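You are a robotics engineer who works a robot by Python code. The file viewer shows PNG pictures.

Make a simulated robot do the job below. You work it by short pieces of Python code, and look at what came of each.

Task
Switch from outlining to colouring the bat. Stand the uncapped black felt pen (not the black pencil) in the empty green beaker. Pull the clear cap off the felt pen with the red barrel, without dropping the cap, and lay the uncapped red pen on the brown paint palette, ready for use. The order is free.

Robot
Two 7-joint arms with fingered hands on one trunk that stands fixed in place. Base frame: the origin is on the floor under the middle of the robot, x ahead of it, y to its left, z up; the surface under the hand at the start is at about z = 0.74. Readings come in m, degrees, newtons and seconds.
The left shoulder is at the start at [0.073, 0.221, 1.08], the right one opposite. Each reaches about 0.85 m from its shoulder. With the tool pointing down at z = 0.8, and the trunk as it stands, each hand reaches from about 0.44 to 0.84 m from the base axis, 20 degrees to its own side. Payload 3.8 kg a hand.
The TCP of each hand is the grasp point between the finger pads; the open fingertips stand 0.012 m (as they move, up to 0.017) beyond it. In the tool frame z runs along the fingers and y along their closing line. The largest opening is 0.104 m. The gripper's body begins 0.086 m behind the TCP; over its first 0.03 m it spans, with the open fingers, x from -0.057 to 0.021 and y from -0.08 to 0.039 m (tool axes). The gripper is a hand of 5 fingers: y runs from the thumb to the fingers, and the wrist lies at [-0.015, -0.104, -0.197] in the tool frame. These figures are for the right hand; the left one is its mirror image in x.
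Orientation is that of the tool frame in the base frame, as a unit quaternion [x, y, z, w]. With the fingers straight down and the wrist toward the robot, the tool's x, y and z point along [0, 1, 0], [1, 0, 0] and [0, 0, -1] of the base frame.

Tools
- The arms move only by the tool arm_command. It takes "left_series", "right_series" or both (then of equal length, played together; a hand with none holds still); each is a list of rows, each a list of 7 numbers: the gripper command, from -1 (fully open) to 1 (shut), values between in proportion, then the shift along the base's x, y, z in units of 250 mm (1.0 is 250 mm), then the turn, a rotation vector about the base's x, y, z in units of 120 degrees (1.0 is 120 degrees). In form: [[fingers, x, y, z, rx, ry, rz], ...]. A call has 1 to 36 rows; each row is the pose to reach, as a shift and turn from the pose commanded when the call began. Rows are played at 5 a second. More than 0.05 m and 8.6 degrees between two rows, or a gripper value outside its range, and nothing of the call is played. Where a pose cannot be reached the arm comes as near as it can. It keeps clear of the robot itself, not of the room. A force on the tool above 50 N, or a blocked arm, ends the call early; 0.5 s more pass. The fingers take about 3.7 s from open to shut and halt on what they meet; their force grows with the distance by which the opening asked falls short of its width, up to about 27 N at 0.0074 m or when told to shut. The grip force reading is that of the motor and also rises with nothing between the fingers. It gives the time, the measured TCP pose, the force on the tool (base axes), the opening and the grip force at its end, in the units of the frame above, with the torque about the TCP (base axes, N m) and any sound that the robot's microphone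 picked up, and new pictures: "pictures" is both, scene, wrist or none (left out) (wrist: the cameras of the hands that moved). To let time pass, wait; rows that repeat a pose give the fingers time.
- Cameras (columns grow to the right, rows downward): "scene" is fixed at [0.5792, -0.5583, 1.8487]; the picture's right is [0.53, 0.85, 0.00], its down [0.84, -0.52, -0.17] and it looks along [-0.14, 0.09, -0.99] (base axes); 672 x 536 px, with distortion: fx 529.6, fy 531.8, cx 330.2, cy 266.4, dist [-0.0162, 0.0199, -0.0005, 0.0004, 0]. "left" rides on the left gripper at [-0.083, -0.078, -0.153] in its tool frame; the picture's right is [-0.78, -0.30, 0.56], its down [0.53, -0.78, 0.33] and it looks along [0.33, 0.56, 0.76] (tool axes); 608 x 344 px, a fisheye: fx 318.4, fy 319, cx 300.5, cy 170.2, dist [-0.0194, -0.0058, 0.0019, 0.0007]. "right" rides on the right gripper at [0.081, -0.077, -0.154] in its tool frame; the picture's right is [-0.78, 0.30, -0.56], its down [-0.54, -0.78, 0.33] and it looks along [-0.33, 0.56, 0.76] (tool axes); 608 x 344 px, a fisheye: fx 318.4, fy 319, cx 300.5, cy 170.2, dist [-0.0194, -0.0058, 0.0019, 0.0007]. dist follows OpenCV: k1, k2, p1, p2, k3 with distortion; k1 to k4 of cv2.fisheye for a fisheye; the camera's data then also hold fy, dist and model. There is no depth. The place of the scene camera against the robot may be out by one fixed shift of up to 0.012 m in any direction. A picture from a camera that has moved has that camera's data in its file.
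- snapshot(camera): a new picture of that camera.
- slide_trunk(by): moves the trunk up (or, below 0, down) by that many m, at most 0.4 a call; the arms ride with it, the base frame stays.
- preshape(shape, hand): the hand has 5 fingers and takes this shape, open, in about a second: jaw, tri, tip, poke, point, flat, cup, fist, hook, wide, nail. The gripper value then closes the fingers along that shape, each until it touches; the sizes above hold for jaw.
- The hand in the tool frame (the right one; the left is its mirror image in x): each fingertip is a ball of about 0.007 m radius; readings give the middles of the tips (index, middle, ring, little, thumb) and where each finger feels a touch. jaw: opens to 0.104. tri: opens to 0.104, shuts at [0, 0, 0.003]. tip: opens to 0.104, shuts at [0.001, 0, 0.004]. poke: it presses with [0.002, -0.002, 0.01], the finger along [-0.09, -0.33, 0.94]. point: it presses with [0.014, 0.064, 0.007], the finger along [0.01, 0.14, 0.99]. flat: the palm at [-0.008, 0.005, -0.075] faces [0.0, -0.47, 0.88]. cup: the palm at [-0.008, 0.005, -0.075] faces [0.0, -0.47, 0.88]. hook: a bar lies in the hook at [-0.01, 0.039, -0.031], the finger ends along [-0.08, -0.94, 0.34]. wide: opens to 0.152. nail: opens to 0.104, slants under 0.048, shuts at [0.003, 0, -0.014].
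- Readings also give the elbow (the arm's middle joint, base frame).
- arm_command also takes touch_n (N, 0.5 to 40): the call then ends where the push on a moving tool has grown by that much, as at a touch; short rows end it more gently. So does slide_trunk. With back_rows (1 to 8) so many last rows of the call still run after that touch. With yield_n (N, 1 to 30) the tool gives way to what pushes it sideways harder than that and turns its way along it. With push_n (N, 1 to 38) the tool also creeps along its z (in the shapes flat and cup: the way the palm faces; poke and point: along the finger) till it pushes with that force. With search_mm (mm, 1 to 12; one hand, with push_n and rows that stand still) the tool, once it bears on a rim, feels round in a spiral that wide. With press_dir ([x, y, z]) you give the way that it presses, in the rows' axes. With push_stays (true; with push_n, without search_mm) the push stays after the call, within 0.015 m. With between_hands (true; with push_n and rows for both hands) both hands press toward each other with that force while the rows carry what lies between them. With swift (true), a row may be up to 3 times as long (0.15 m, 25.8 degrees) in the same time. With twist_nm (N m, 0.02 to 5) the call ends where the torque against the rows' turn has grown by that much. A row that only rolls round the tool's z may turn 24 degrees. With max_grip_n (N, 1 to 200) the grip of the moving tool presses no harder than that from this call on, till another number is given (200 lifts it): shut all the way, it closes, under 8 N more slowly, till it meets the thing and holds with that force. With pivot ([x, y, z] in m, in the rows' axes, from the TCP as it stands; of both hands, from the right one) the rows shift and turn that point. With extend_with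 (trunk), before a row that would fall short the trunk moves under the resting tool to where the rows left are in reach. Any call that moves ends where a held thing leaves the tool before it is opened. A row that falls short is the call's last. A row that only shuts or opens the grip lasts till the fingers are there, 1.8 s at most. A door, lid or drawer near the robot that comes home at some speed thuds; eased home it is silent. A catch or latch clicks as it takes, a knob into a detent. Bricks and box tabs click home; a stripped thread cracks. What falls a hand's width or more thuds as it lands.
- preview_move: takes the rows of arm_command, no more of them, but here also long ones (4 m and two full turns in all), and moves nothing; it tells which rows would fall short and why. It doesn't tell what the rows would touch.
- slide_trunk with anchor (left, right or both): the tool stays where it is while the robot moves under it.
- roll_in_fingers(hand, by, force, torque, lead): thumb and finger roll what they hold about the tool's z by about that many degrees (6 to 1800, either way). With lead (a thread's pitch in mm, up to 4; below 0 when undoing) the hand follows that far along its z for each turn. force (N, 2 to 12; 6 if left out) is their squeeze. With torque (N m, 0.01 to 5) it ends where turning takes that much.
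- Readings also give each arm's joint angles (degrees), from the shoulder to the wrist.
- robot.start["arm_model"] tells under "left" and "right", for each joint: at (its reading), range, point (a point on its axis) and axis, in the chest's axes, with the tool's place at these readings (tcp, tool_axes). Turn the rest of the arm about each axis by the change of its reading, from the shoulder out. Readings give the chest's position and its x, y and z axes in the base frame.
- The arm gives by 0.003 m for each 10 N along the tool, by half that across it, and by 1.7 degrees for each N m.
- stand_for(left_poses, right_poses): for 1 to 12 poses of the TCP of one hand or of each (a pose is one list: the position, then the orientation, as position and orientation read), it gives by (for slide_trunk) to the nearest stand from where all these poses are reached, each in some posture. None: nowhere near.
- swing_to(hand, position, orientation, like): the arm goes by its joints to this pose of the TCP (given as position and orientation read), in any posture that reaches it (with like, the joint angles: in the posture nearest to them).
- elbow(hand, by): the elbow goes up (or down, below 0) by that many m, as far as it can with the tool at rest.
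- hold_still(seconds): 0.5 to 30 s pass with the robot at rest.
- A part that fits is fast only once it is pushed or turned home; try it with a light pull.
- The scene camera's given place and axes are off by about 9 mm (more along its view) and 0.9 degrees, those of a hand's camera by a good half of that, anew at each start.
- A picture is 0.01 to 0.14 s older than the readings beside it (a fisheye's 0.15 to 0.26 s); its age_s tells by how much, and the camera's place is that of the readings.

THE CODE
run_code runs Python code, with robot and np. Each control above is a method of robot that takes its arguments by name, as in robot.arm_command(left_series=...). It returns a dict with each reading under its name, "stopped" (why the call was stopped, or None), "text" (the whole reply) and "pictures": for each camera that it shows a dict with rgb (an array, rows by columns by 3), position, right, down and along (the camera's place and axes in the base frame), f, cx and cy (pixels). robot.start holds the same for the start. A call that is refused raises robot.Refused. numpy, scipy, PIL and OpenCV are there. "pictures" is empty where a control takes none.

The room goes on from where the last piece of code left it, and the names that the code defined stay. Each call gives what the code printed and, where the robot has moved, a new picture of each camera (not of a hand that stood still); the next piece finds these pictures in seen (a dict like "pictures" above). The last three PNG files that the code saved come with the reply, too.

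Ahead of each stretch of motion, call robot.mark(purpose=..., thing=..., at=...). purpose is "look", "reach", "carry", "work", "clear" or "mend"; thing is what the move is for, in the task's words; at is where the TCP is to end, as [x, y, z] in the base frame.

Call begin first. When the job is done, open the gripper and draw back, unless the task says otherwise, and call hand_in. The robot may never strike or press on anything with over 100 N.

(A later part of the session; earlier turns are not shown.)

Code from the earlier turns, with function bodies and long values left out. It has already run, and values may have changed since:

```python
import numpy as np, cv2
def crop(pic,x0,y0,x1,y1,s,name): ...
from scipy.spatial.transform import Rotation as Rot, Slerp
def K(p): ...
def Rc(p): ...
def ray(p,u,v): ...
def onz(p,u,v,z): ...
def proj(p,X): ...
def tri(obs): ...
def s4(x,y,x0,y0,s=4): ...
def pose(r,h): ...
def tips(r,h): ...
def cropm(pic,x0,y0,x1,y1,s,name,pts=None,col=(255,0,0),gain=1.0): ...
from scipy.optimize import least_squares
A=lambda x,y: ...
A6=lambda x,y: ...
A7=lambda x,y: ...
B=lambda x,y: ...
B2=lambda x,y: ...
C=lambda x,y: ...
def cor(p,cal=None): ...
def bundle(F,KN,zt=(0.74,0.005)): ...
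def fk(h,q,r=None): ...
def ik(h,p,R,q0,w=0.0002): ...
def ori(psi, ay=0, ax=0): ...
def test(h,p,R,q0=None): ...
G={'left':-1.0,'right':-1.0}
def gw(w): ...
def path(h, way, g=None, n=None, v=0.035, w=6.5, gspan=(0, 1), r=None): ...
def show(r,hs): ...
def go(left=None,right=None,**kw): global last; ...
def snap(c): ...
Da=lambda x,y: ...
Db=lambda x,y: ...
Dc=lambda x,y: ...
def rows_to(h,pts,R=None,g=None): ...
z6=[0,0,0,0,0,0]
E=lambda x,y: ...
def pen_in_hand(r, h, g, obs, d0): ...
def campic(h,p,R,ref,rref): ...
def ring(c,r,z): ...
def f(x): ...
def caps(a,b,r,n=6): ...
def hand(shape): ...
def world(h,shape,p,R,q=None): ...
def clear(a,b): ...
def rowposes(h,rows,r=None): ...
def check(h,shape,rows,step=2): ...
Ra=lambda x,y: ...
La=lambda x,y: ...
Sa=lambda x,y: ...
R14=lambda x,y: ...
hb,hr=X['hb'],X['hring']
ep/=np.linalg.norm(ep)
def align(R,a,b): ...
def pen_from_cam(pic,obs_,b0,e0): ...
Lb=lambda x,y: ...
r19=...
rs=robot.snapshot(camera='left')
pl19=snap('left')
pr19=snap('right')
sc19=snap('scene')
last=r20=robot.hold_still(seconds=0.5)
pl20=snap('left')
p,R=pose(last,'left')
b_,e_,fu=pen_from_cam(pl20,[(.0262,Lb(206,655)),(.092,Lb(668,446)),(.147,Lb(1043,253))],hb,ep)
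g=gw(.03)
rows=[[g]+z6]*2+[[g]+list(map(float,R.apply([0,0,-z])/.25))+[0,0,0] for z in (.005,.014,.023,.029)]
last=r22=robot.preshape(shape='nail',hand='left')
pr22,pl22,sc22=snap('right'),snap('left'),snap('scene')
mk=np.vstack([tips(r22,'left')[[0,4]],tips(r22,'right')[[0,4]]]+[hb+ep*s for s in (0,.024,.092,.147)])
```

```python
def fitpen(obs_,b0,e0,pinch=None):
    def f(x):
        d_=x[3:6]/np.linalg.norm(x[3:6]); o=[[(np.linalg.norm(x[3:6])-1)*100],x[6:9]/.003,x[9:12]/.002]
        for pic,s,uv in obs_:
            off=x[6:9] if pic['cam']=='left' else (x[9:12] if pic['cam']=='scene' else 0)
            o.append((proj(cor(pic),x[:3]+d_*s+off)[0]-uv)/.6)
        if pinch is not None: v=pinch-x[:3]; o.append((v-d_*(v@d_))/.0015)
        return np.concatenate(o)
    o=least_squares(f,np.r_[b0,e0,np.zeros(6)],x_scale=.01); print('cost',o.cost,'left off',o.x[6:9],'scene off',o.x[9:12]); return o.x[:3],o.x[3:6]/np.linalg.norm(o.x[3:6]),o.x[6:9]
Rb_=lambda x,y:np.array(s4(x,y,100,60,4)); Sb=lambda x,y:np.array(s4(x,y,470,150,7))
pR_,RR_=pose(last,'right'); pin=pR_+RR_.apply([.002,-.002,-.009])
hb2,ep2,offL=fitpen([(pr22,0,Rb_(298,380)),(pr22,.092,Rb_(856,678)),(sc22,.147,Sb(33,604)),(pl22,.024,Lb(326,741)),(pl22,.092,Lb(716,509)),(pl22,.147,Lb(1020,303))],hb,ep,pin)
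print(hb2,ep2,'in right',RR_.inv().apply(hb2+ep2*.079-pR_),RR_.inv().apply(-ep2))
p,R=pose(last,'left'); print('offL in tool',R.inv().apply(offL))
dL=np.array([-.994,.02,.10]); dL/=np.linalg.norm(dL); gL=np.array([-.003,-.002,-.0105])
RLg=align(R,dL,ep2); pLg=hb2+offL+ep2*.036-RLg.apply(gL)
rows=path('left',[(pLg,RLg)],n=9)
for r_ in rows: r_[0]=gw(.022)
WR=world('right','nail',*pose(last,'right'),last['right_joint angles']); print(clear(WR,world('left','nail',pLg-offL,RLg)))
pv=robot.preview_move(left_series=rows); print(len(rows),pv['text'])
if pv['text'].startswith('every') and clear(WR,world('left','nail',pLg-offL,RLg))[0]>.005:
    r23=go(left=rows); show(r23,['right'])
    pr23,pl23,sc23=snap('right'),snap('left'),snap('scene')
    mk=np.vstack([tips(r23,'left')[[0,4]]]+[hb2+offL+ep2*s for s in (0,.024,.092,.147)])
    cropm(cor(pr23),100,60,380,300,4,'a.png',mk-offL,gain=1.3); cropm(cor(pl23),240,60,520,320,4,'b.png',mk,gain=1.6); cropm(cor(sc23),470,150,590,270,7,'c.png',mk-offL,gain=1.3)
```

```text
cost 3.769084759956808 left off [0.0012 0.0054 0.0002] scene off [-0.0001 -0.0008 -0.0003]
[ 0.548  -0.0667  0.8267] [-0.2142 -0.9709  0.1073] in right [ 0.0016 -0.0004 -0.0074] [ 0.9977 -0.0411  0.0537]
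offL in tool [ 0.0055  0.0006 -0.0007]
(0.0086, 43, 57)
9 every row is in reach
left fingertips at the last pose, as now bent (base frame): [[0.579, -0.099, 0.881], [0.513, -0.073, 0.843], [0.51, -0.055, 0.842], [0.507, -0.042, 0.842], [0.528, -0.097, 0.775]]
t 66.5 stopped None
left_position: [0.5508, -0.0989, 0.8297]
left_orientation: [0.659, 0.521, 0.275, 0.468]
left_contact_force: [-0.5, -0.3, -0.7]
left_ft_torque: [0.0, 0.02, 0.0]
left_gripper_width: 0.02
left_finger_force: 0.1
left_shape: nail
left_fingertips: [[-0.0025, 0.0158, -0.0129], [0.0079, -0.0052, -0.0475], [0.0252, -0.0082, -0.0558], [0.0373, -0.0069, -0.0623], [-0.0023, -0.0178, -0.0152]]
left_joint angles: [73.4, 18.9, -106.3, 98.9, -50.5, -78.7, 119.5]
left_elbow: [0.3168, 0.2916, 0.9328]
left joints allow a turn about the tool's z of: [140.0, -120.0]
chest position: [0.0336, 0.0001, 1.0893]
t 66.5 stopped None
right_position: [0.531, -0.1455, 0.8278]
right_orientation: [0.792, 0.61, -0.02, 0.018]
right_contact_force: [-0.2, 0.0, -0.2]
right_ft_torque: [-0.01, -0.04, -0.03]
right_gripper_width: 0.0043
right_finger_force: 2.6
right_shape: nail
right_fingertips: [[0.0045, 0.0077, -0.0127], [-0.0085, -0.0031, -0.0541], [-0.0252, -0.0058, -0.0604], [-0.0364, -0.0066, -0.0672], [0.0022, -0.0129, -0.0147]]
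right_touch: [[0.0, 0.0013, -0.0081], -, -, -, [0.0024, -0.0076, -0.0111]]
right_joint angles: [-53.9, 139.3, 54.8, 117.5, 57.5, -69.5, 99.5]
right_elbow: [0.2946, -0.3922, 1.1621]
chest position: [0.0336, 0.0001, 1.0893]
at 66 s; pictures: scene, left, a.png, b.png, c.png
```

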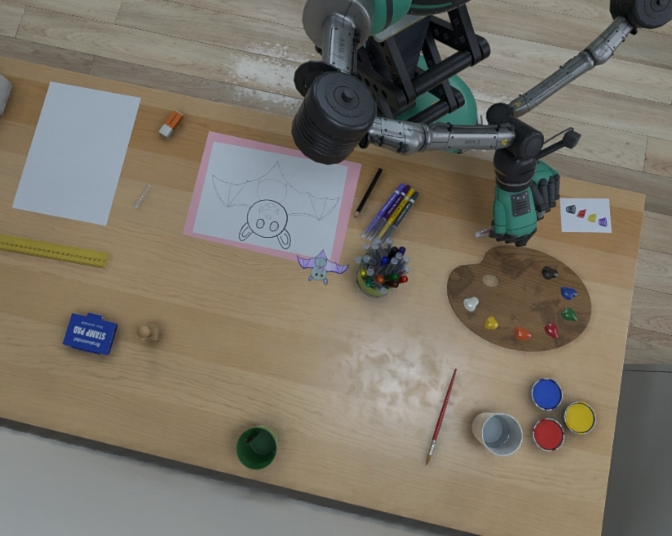

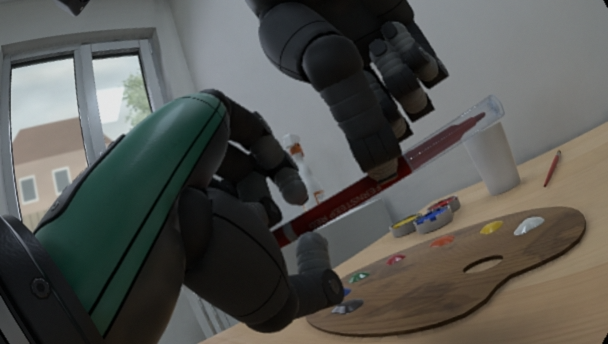

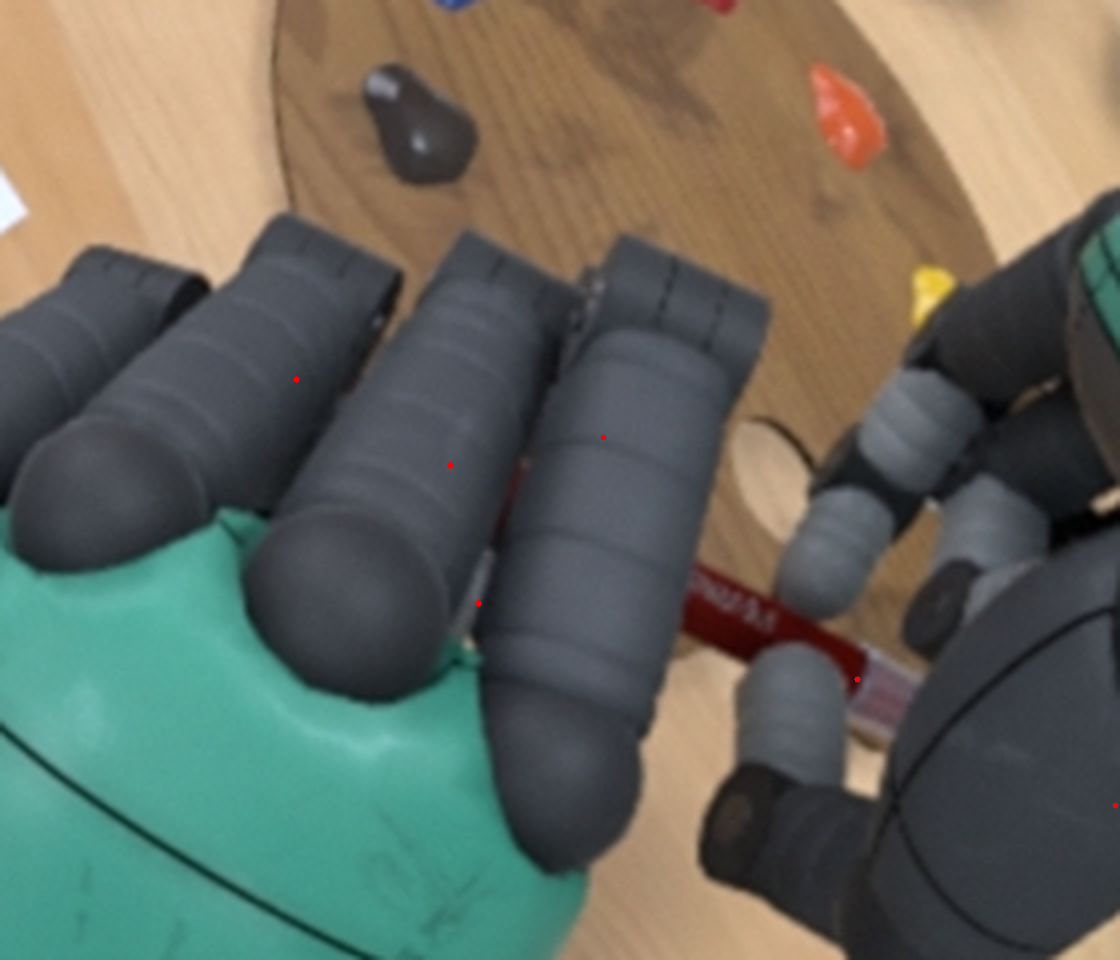

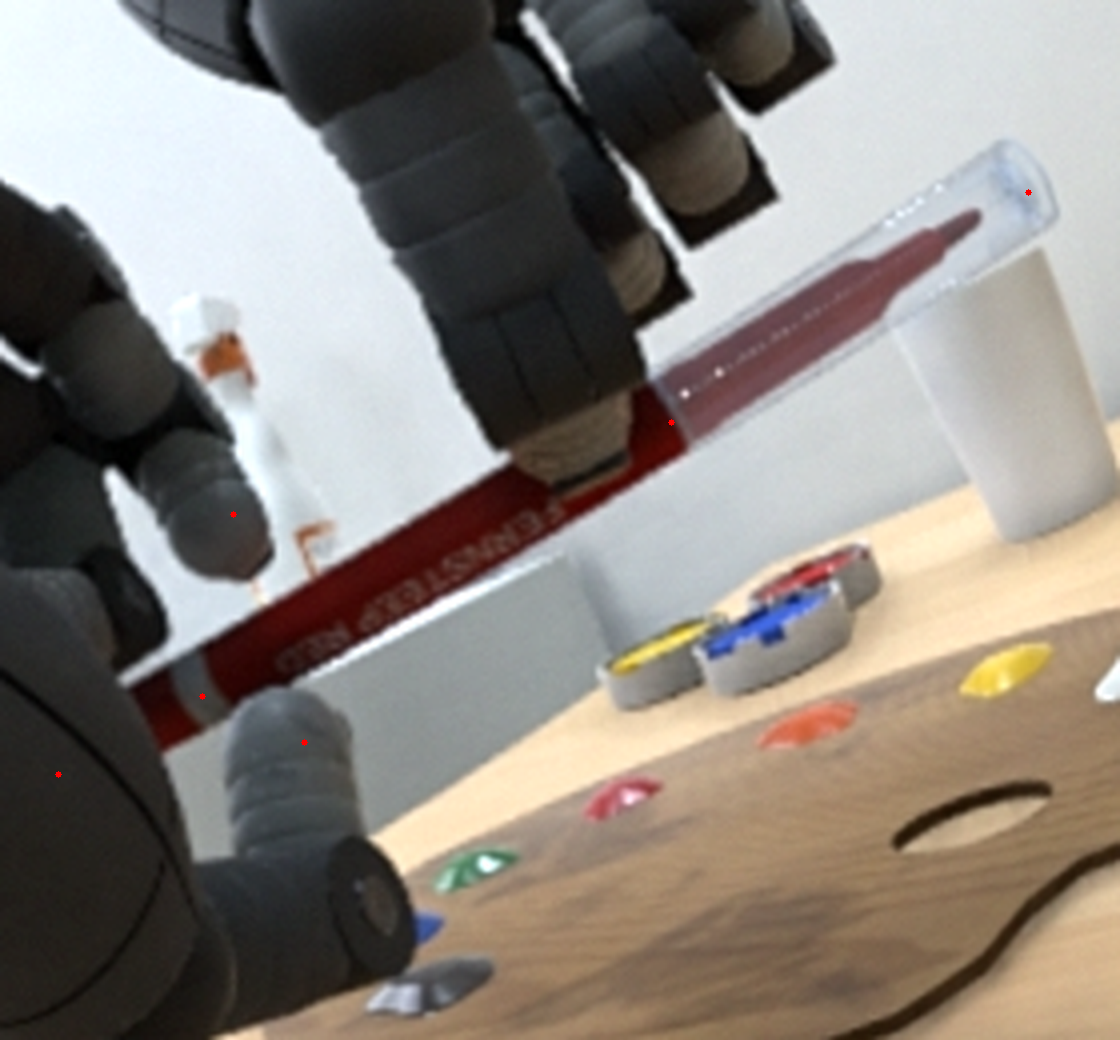

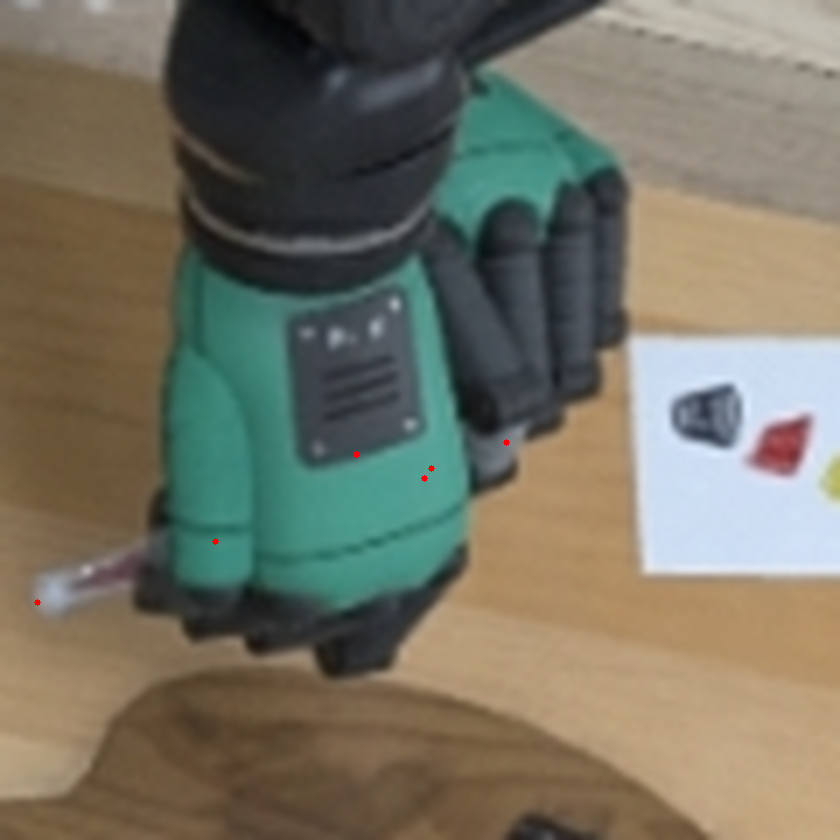

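```python
p,R=pose(last,'left'); print('pen in left',R.inv().apply(hb2+ep2*.036-p))
r24=go(left=[[1.0]+z6]*3,max_grip_n=5); show(r24,['right'])
pl24=snap('left'); cropm(cor(pl24),240,60,520,320,4,'b.png',np.vstack([tips(r24,'left')[[0,4]]]+[hb2+offL+ep2*s for s in (0,.024,.092,.147)]),gain=1.6)
```

```text
pen in left [-0.0059 -0.0037 -0.0084]
t 68.2 stopped None
left_position: [0.551, -0.0988, 0.8293]
left_orientation: [0.659, 0.521, 0.275, 0.468]
left_contact_force: [0.2, -0.4, 0.4]
left_mean force: [-0.15, 0.25, 0.04]
left_ft_torque: [0.01, -0.02, -0.03]
left_gripper_width: 0.0041
left_finger_force: 5.1
left_shape: nail
left_fingertips: [[-0.0035, 0.0074, -0.0126], [0.0079, -0.0046, -0.0549], [0.0249, -0.0071, -0.0626], [0.0359, -0.0079, -0.0668], [-0.0023, -0.0131, -0.0152]]
left_touch: [[0.0, 0.0015, -0.0092], -, -, -, [-0.0001, -0.0072, -0.009]]
left_joint angles: [73.3, 18.9, -106.3, 98.9, -50.6, -78.7, 119.6]
left_elbow: [0.3168, 0.2916, 0.9328]
left joints allow a turn about the tool's z of: [140.0, -120.0]
chest position: [0.0336, 0.0001, 1.0893]
t 68.2 stopped None
right_position: [0.5311, -0.1453, 0.8278]
right_orientation: [0.792, 0.61, -0.02, 0.018]
right_contact_force: [0.7, 0.8, 0.2]
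right_mean force: [0.06, 0.14, -0.22]
right_ft_torque: [-0.01, 0.01, -0.01]
right_gripper_width: 0.0043
right_finger_force: 3.1
right_shape: nail
right_fingertips: [[0.0045, 0.0077, -0.0127], [-0.0085, -0.0031, -0.0541], [-0.0252, -0.0058, -0.0604], [-0.0364, -0.0066, -0.0672], [0.0022, -0.0129, -0.0147]]
right_touch: [[0.0, 0.0026, -0.0091], -, -, -, [0.0014, -0.0068, -0.0104]]
right_joint angles: [-53.9, 139.3, 54.8, 117.4, 57.5, -69.5, 99.5]
right_elbow: [0.2946, -0.3922, 1.1621]
chest position: [0.0336, 0.0001, 1.0893]
at 68 s; pictures: scene, left, b.png
```

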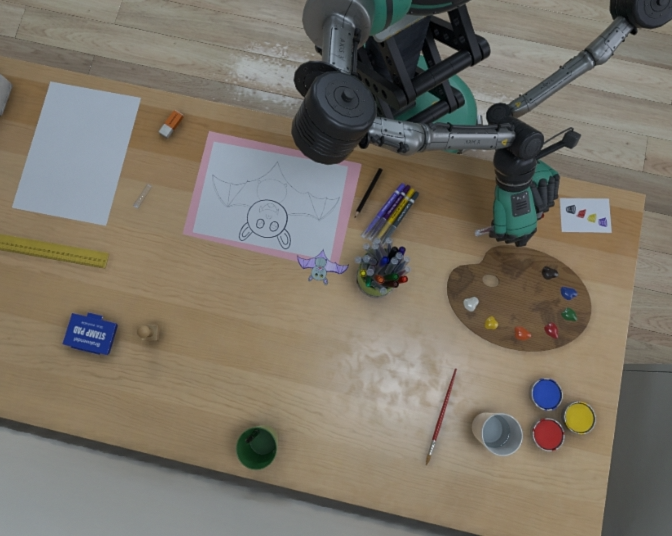

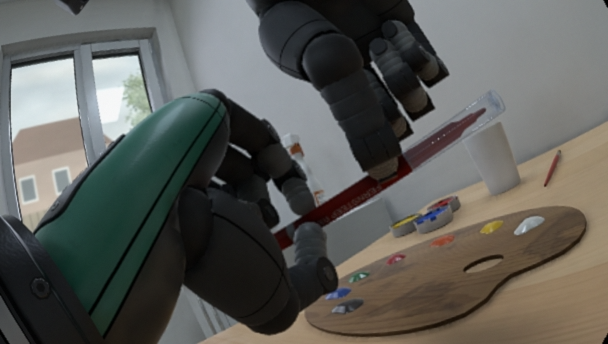

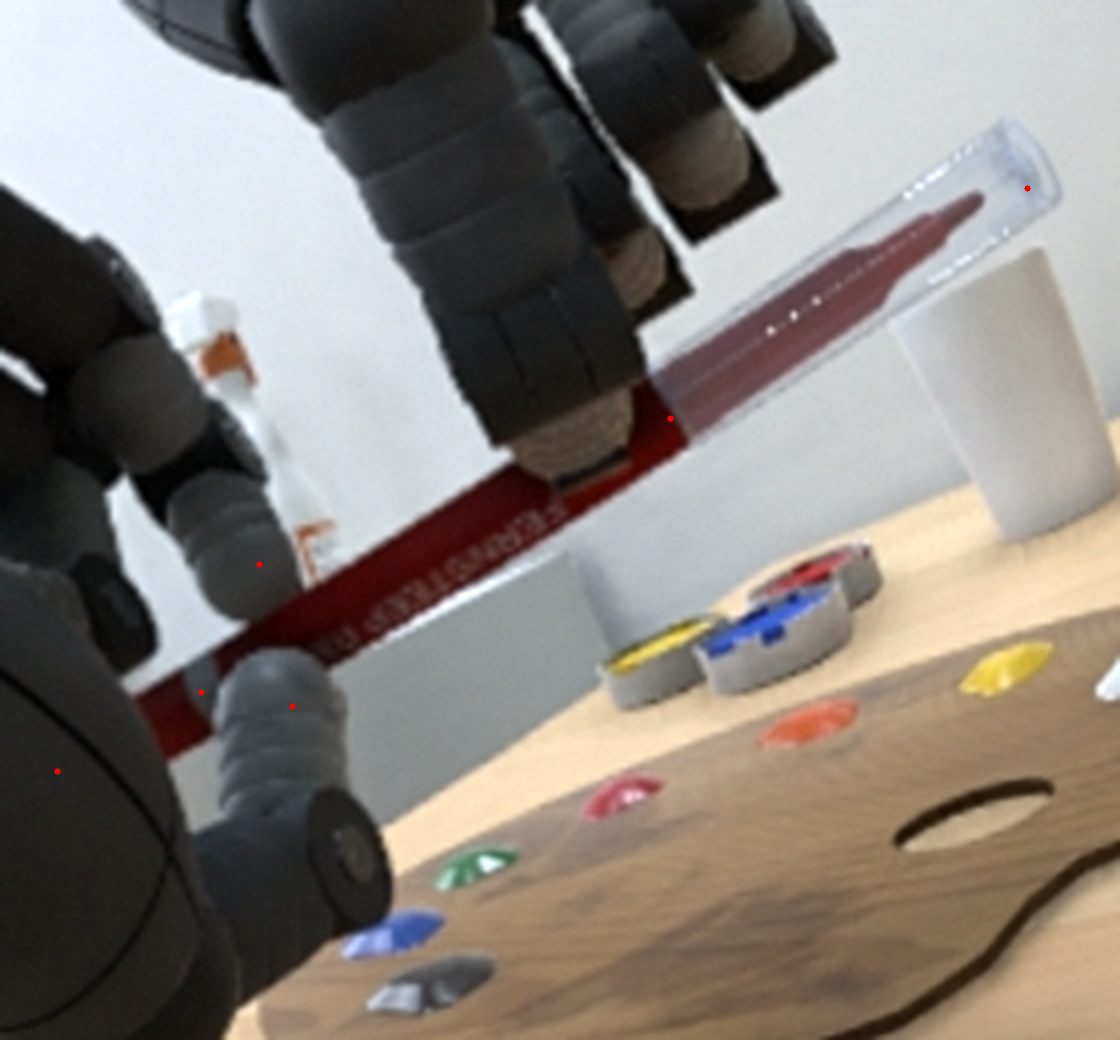

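```python
robot.mark(purpose='work',thing='red barrel (hold it firmly for pulling the cap)',at=list(map(float,pose(last,'left')[0])))
r25=go(left=[[1.0]+z6]*3,max_grip_n=14); show(r25,['right'])
pl25=snap('left'); cropm(cor(pl25),240,60,520,320,4,'b.png',np.vstack([tips(r25,'left')[[0,4]]]+[hb2+offL+ep2*s for s in (0,.024,.092,.147)]),gain=1.6)
```

```text
t 69.0 stopped None
left_position: [0.551, -0.0987, 0.8294]
left_orientation: [0.659, 0.521, 0.275, 0.468]
left_contact_force: [-0.4, -0.5, -0.4]
left_mean force: [-0.36, -0.45, 0.05]
left_ft_torque: [-0.01, 0.02, -0.01]
left_gripper_width: 0.0029
left_finger_force: 14.3
left_shape: nail
left_fingertips: [[-0.0041, 0.0069, -0.0132], [0.0076, -0.003, -0.0585], [0.0254, -0.0045, -0.0648], [0.0378, -0.0054, -0.0699], [-0.0017, -0.0118, -0.0146]]
left_touch: [[-0.0013, 0.0017, -0.0091], -, -, -, [-0.0002, -0.0069, -0.009]]
left_joint angles: [73.3, 18.9, -106.3, 98.9, -50.6, -78.7, 119.6]
left_elbow: [0.3168, 0.2916, 0.9328]
left joints allow a turn about the tool's z of: [140.0, -120.0]
chest position: [0.0336, 0.0001, 1.0893]
t 69.0 stopped None
right_position: [0.5311, -0.1454, 0.8277]
right_orientation: [0.792, 0.61, -0.02, 0.018]
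right_contact_force: [0.6, 0.4, -0.6]
right_mean force: [0.12, 0.24, -0.32]
right_ft_torque: [0.0, 0.03, 0.0]
right_gripper_width: 0.0043
right_finger_force: 3.2
right_shape: nail
right_fingertips: [[0.0045, 0.0077, -0.0127], [-0.0085, -0.0031, -0.0541], [-0.0252, -0.0058, -0.0604], [-0.0364, -0.0066, -0.0672], [0.0022, -0.0129, -0.0147]]
right_touch: [[0.0009, 0.0017, -0.0085], -, -, -, [0.0011, -0.007, -0.0089]]
right_joint angles: [-53.9, 139.3, 54.8, 117.4, 57.5, -69.5, 99.5]
right_elbow: [0.2946, -0.3922, 1.1621]
chest position: [0.0336, 0.0001, 1.0893]
at 69 s; pictures: scene, b.png
```

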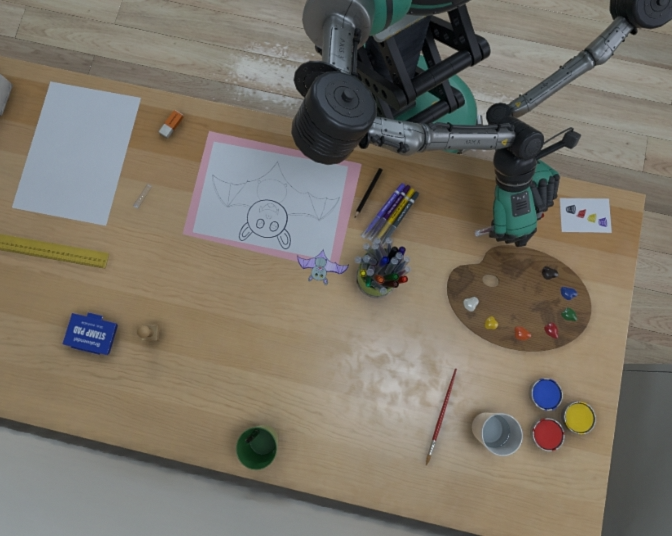

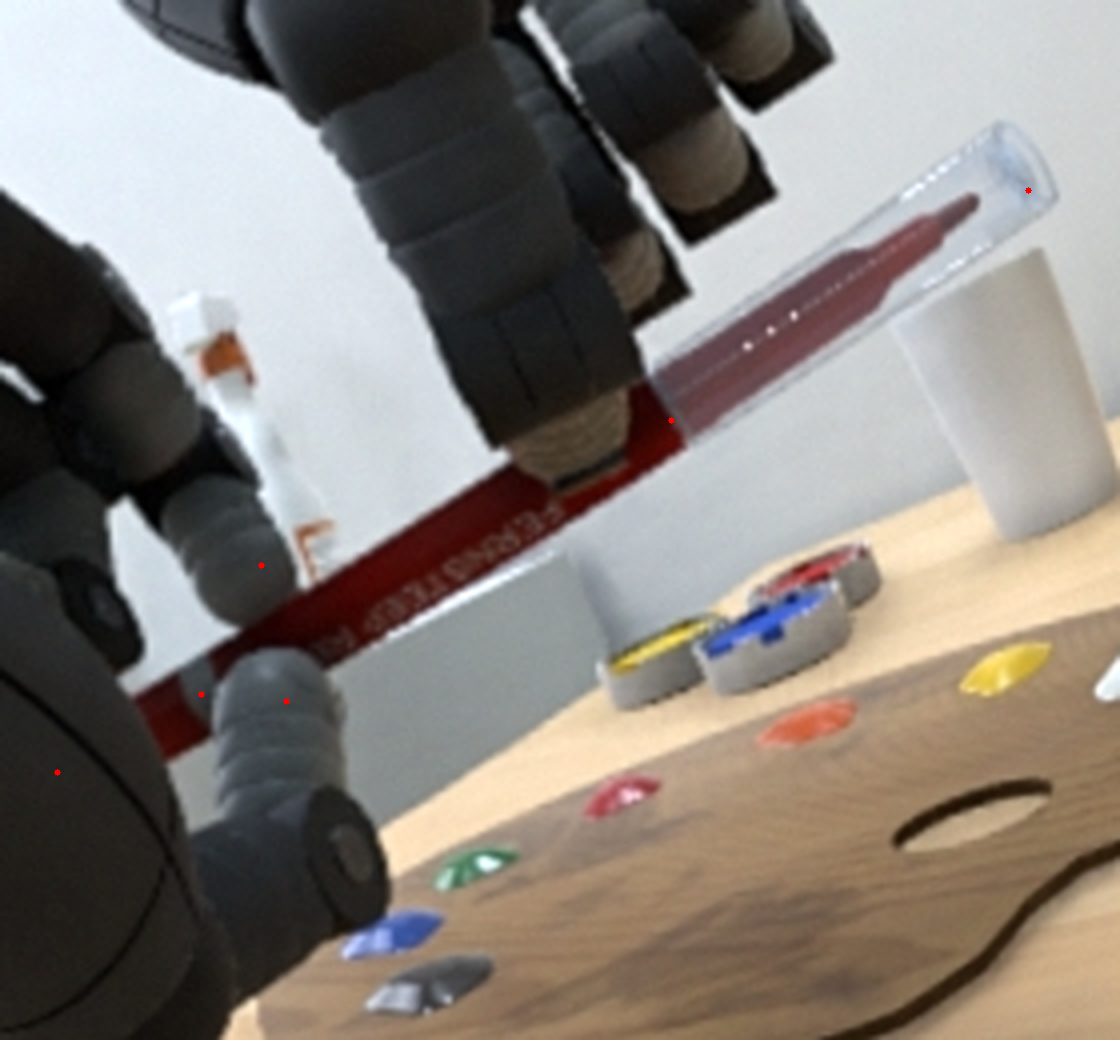

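```python
pR_,RR_=pose(last,'right'); pin=pR_+RR_.apply([.002,-.002,-.009]); sc25=snap('scene')
ep3=np.array([-.235,-.963,.135]); ep3/=np.linalg.norm(ep3)
tgt=pR_+ep3*.034
robot.mark(purpose='reach',thing='clear cap of the red felt pen',at=list(map(float,tgt)))
g=gw(.02); rows=[[g]+z6]*2+[[g]+list(map(float,ep3*s/.25))+[0,0,0] for s in (.004,.012,.021,.029,.034)]
r26=go(right=rows); show(r26,['left'])
pr26,pl26,sc26=snap('right'),snap('left'),snap('scene'); hb3=pin-ep3*.079
mk=np.vstack([tips(r26,'right')[[0,4]]]+[hb3+ep3*s for s in (0,.024,.092,.147)])
cropm(cor(pr26),100,60,380,300,4,'a.png',mk,gain=1.3); cropm(cor(pl26),240,60,520,320,4,'b.png',mk+offL,gain=1.6); cropm(cor(sc26),460,150,580,270,7,'c.png',mk,gain=1.3)
```

```text
t 71.7 stopped None
right_position: [0.523, -0.1779, 0.833]
right_orientation: [0.792, 0.61, -0.02, 0.018]
right_contact_force: [-1.0, 0.0, 0.3]
right_ft_torque: [-0.02, 0.01, -0.01]
right_gripper_width: 0.0188
right_finger_force: 0.1
right_shape: nail
right_fingertips: [[0.0031, 0.0174, -0.0128], [-0.0088, -0.0041, -0.0476], [-0.0245, -0.0069, -0.0556], [-0.0373, -0.0083, -0.0616], [0.0019, -0.018, -0.0152]]
right_joint angles: [-51.0, 132.6, 52.3, 121.1, 56.3, -68.5, 96.4]
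right_elbow: [0.2724, -0.4215, 1.1603]
right joints allow a turn about the tool's z of: [50.0, -150.0]
chest position: [0.0336, 0.0001, 1.0893]
t 71.7 stopped None
left_position: [0.5512, -0.0986, 0.8293]
left_orientation: [0.659, 0.521, 0.275, 0.468]
left_contact_force: [-0.2, 0.0, -0.3]
left_ft_torque: [0.0, 0.03, 0.02]
left_gripper_width: 0.0011
left_finger_force: 14.2
left_shape: nail
left_fingertips: [[-0.0053, 0.0066, -0.0126], [0.0076, -0.003, -0.0585], [0.025, -0.0046, -0.0659], [0.0369, -0.0056, -0.07], [-0.0017, -0.0118, -0.0146]]
left_touch: [[-0.0044, 0.002, -0.0084], -, -, -, [-0.0052, -0.0077, -0.0093]]
left_joint angles: [73.3, 18.9, -106.3, 98.9, -50.6, -78.7, 119.6]
left_elbow: [0.3168, 0.2916, 0.9328]
chest position: [0.0336, 0.0001, 1.0893]
at 72 s; pictures: scene, right, a.png, b.png, c.png
```

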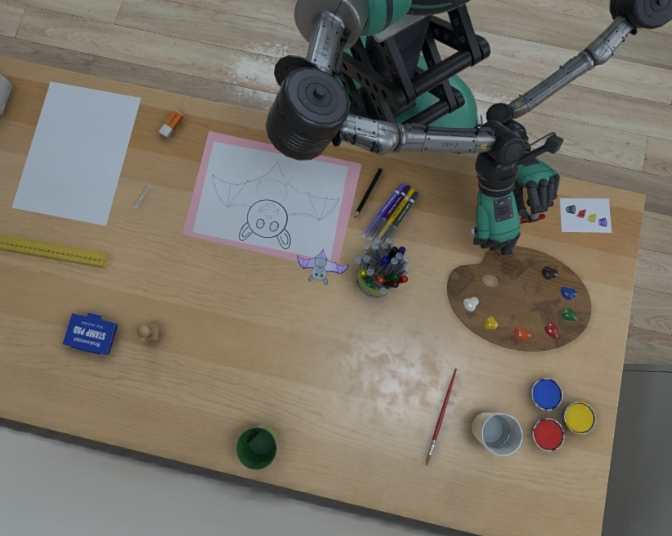

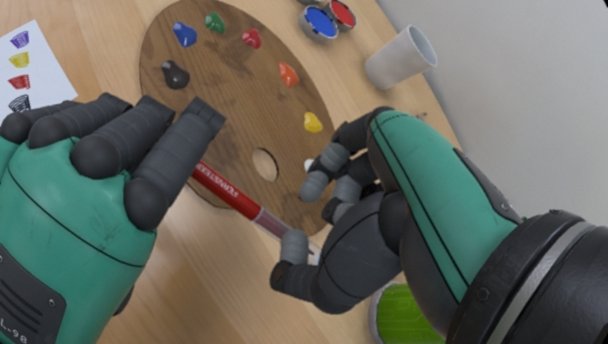

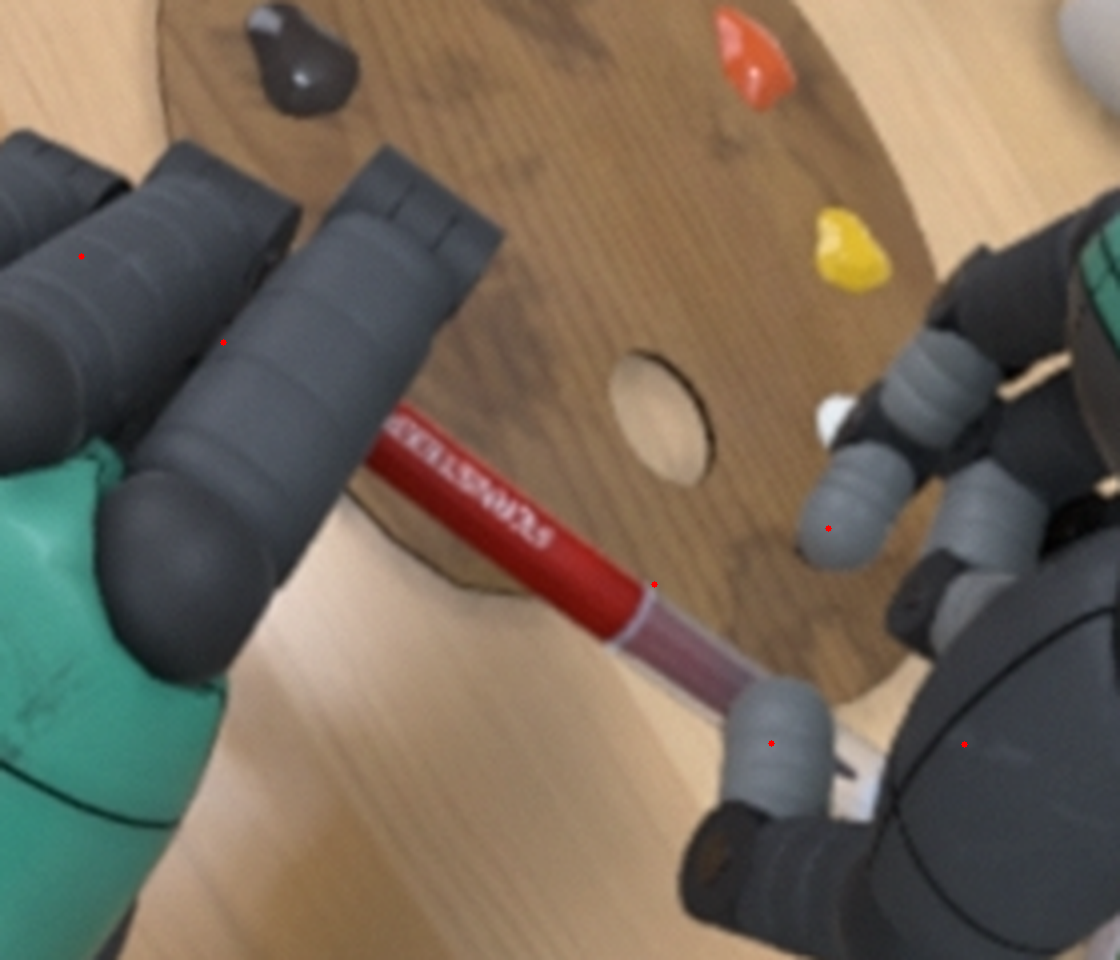

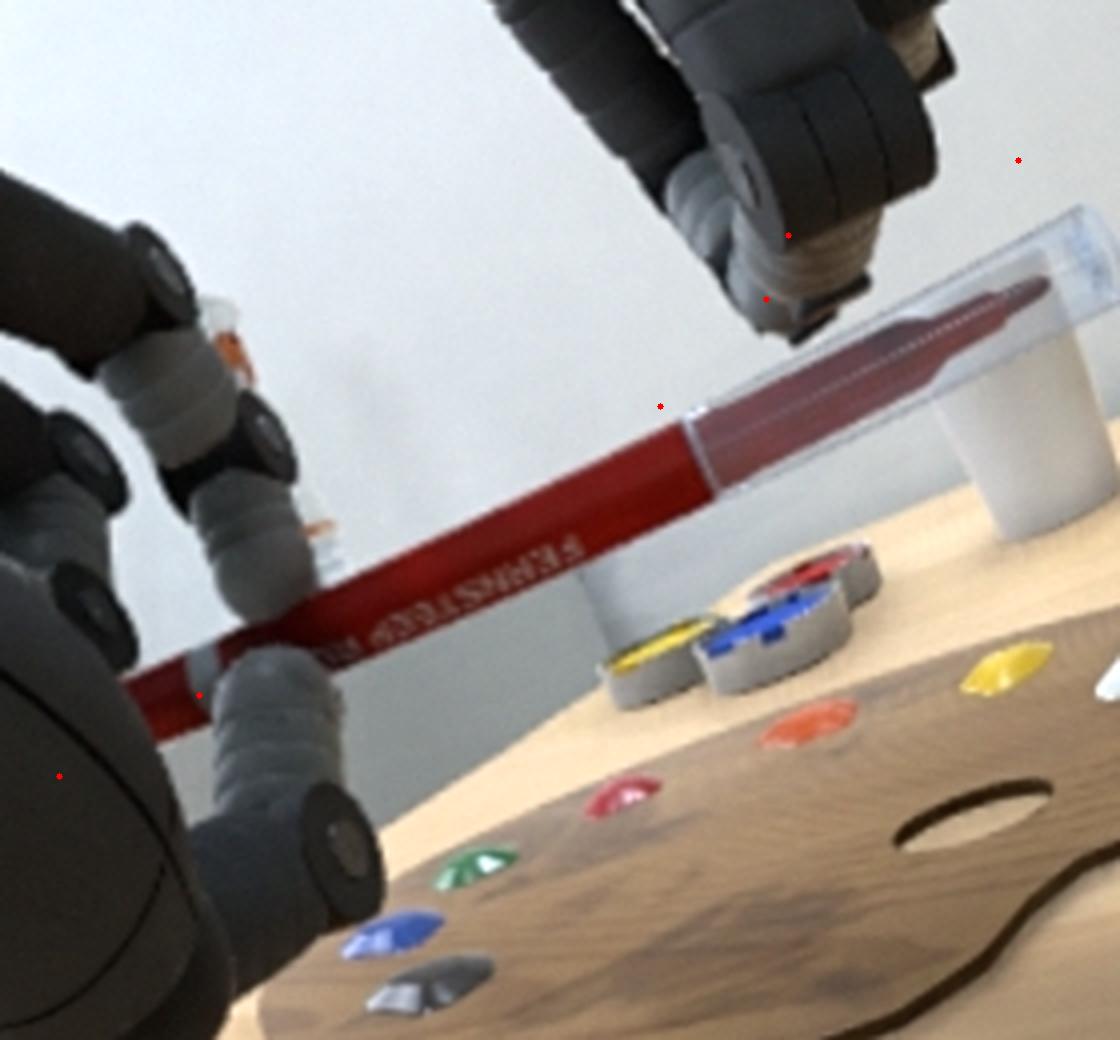

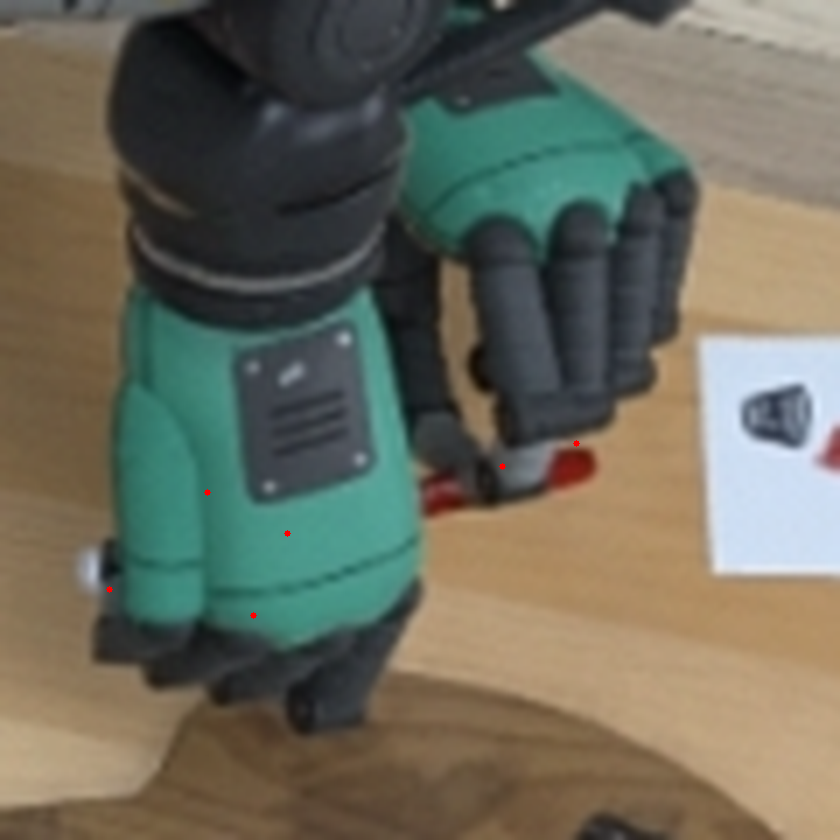

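```python
Sc=lambda x,y:np.array(s4(x,y,460,150,7))
hb4,ep4,off4=fitpen([(pr26,.092,Rb_(632,617)),(pr26,.138,Rb_(856,773)),(sc26,.147,Sc(78,571)),(sc26,0,Sc(597,463)),(pl26,.024,Lb(207,684)),(pl26,.092,Lb(702,455)),(pl26,.138,Lb(1050,283)),(pl26,.147,Lb(1105,252))],hb3,ep3)
pR_,RR_=pose(last,'right'); pL_,RL_=pose(last,'left')
print(hb4,ep4); print('in right',RR_.inv().apply(hb4+ep4*.113-pR_),RR_.inv().apply(-ep4)); print('in left',RL_.inv().apply(hb4+ep4*.033-pL_),RL_.inv().apply(ep4))
pl26b=snap('left'); print(np.abs(pl26b['rgb'][80:160,440:540].astype(int)-pl26['rgb'][80:160,440:540]).mean())
```

```text
cost 10.863675464107482 left off [-0.001   0.0059  0.0005] scene off [0.0002 0.0009 0.0009]
[ 0.5539 -0.0689  0.8298] [-0.3242 -0.946   0.008 ]
in right [ 0.0007 -0.0061  0.0022] [ 0.9964  0.072  -0.0453]
in left [-0.004  -0.0027 -0.0066] [-0.993  -0.1136  0.0335]
3.144875
at 72 s; pictures: none, as the robot has not moved
```

```python
dR=np.array([.996,.04,.07]); dR/=np.linalg.norm(dR); gR=np.array([.002,-.001,-.009])
RRc=align(RR_,dR,-ep4); pRc=hb4+ep4*.112-RRc.apply(gR)
rows=path('right',[(pR_+RR_.apply([0,-.004,.004]),Slerp([0,1],Rot.concatenate([RR_,RRc]))(.45)),(pRc,RRc)],n=4)
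robot.mark(purpose='reach',thing='clear cap of the red felt pen',at=list(map(float,pRc)))
r27=go(right=rows); show(r27,['left'])
pr27,pl27,sc27=snap('right'),snap('left'),snap('scene')
mk=np.vstack([tips(r27,'right')[[0,4]]]+[hb4+ep4*s for s in (0,.024,.092,.138,.147)])
cropm(cor(pr27),100,60,380,300,4,'a.png',mk,gain=1.3); cropm(cor(pl27),240,60,540,320,4,'b.png',mk+off4,gain=1.6); cropm(cor(sc27),460,150,580,270,7,'c.png',mk,gain=1.3)
```

```text
t 73.2 stopped None
right_position: [0.5191, -0.1759, 0.8218]
right_orientation: [0.801, 0.598, 0.026, -0.016]
right_contact_force: [0.6, -0.1, 0.7]
right_ft_torque: [-0.01, -0.01, 0.02]
right_gripper_width: 0.02
right_finger_force: 0.1
right_shape: nail
right_fingertips: [[0.0033, 0.0171, -0.0136], [-0.0088, -0.0041, -0.0476], [-0.0245, -0.0069, -0.0556], [-0.0373, -0.0083, -0.0616], [0.0019, -0.018, -0.0152]]
right_touch: [[0.0019, 0.0109, -0.0117], -, -, -, -]
right_joint angles: [-50.0, 129.7, 48.5, 123.6, 52.1, -62.8, 103.0]
right_elbow: [0.2631, -0.4333, 1.1583]
right joints allow a turn about the tool's z of: [60.0, -50.0]
chest position: [0.0337, 0.0003, 1.0892]
t 73.2 stopped None
left_position: [0.5524, -0.0976, 0.8286]
left_orientation: [0.661, 0.52, 0.27, 0.47]
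left_contact_force: [0.0, -0.3, 0.4]
left_ft_torque: [0.04, 0.02, -0.02]
left_gripper_width: 0.0023
left_finger_force: 13.8
left_shape: nail
left_fingertips: [[-0.0041, 0.0069, -0.0135], [0.0076, -0.003, -0.0585], [0.025, -0.0046, -0.0659], [0.0371, -0.0066, -0.0711], [-0.0017, -0.0118, -0.0146]]
left_touch: [[-0.0024, 0.0018, -0.0104], -, -, -, [-0.0021, -0.007, -0.0103]]
left_joint angles: [73.4, 19.2, -106.3, 99.0, -50.7, -78.2, 120.1]
left_elbow: [0.3198, 0.2896, 0.9332]
chest position: [0.0337, 0.0003, 1.0892]
at 73 s; pictures: scene, right, a.png, b.png, c.png
```

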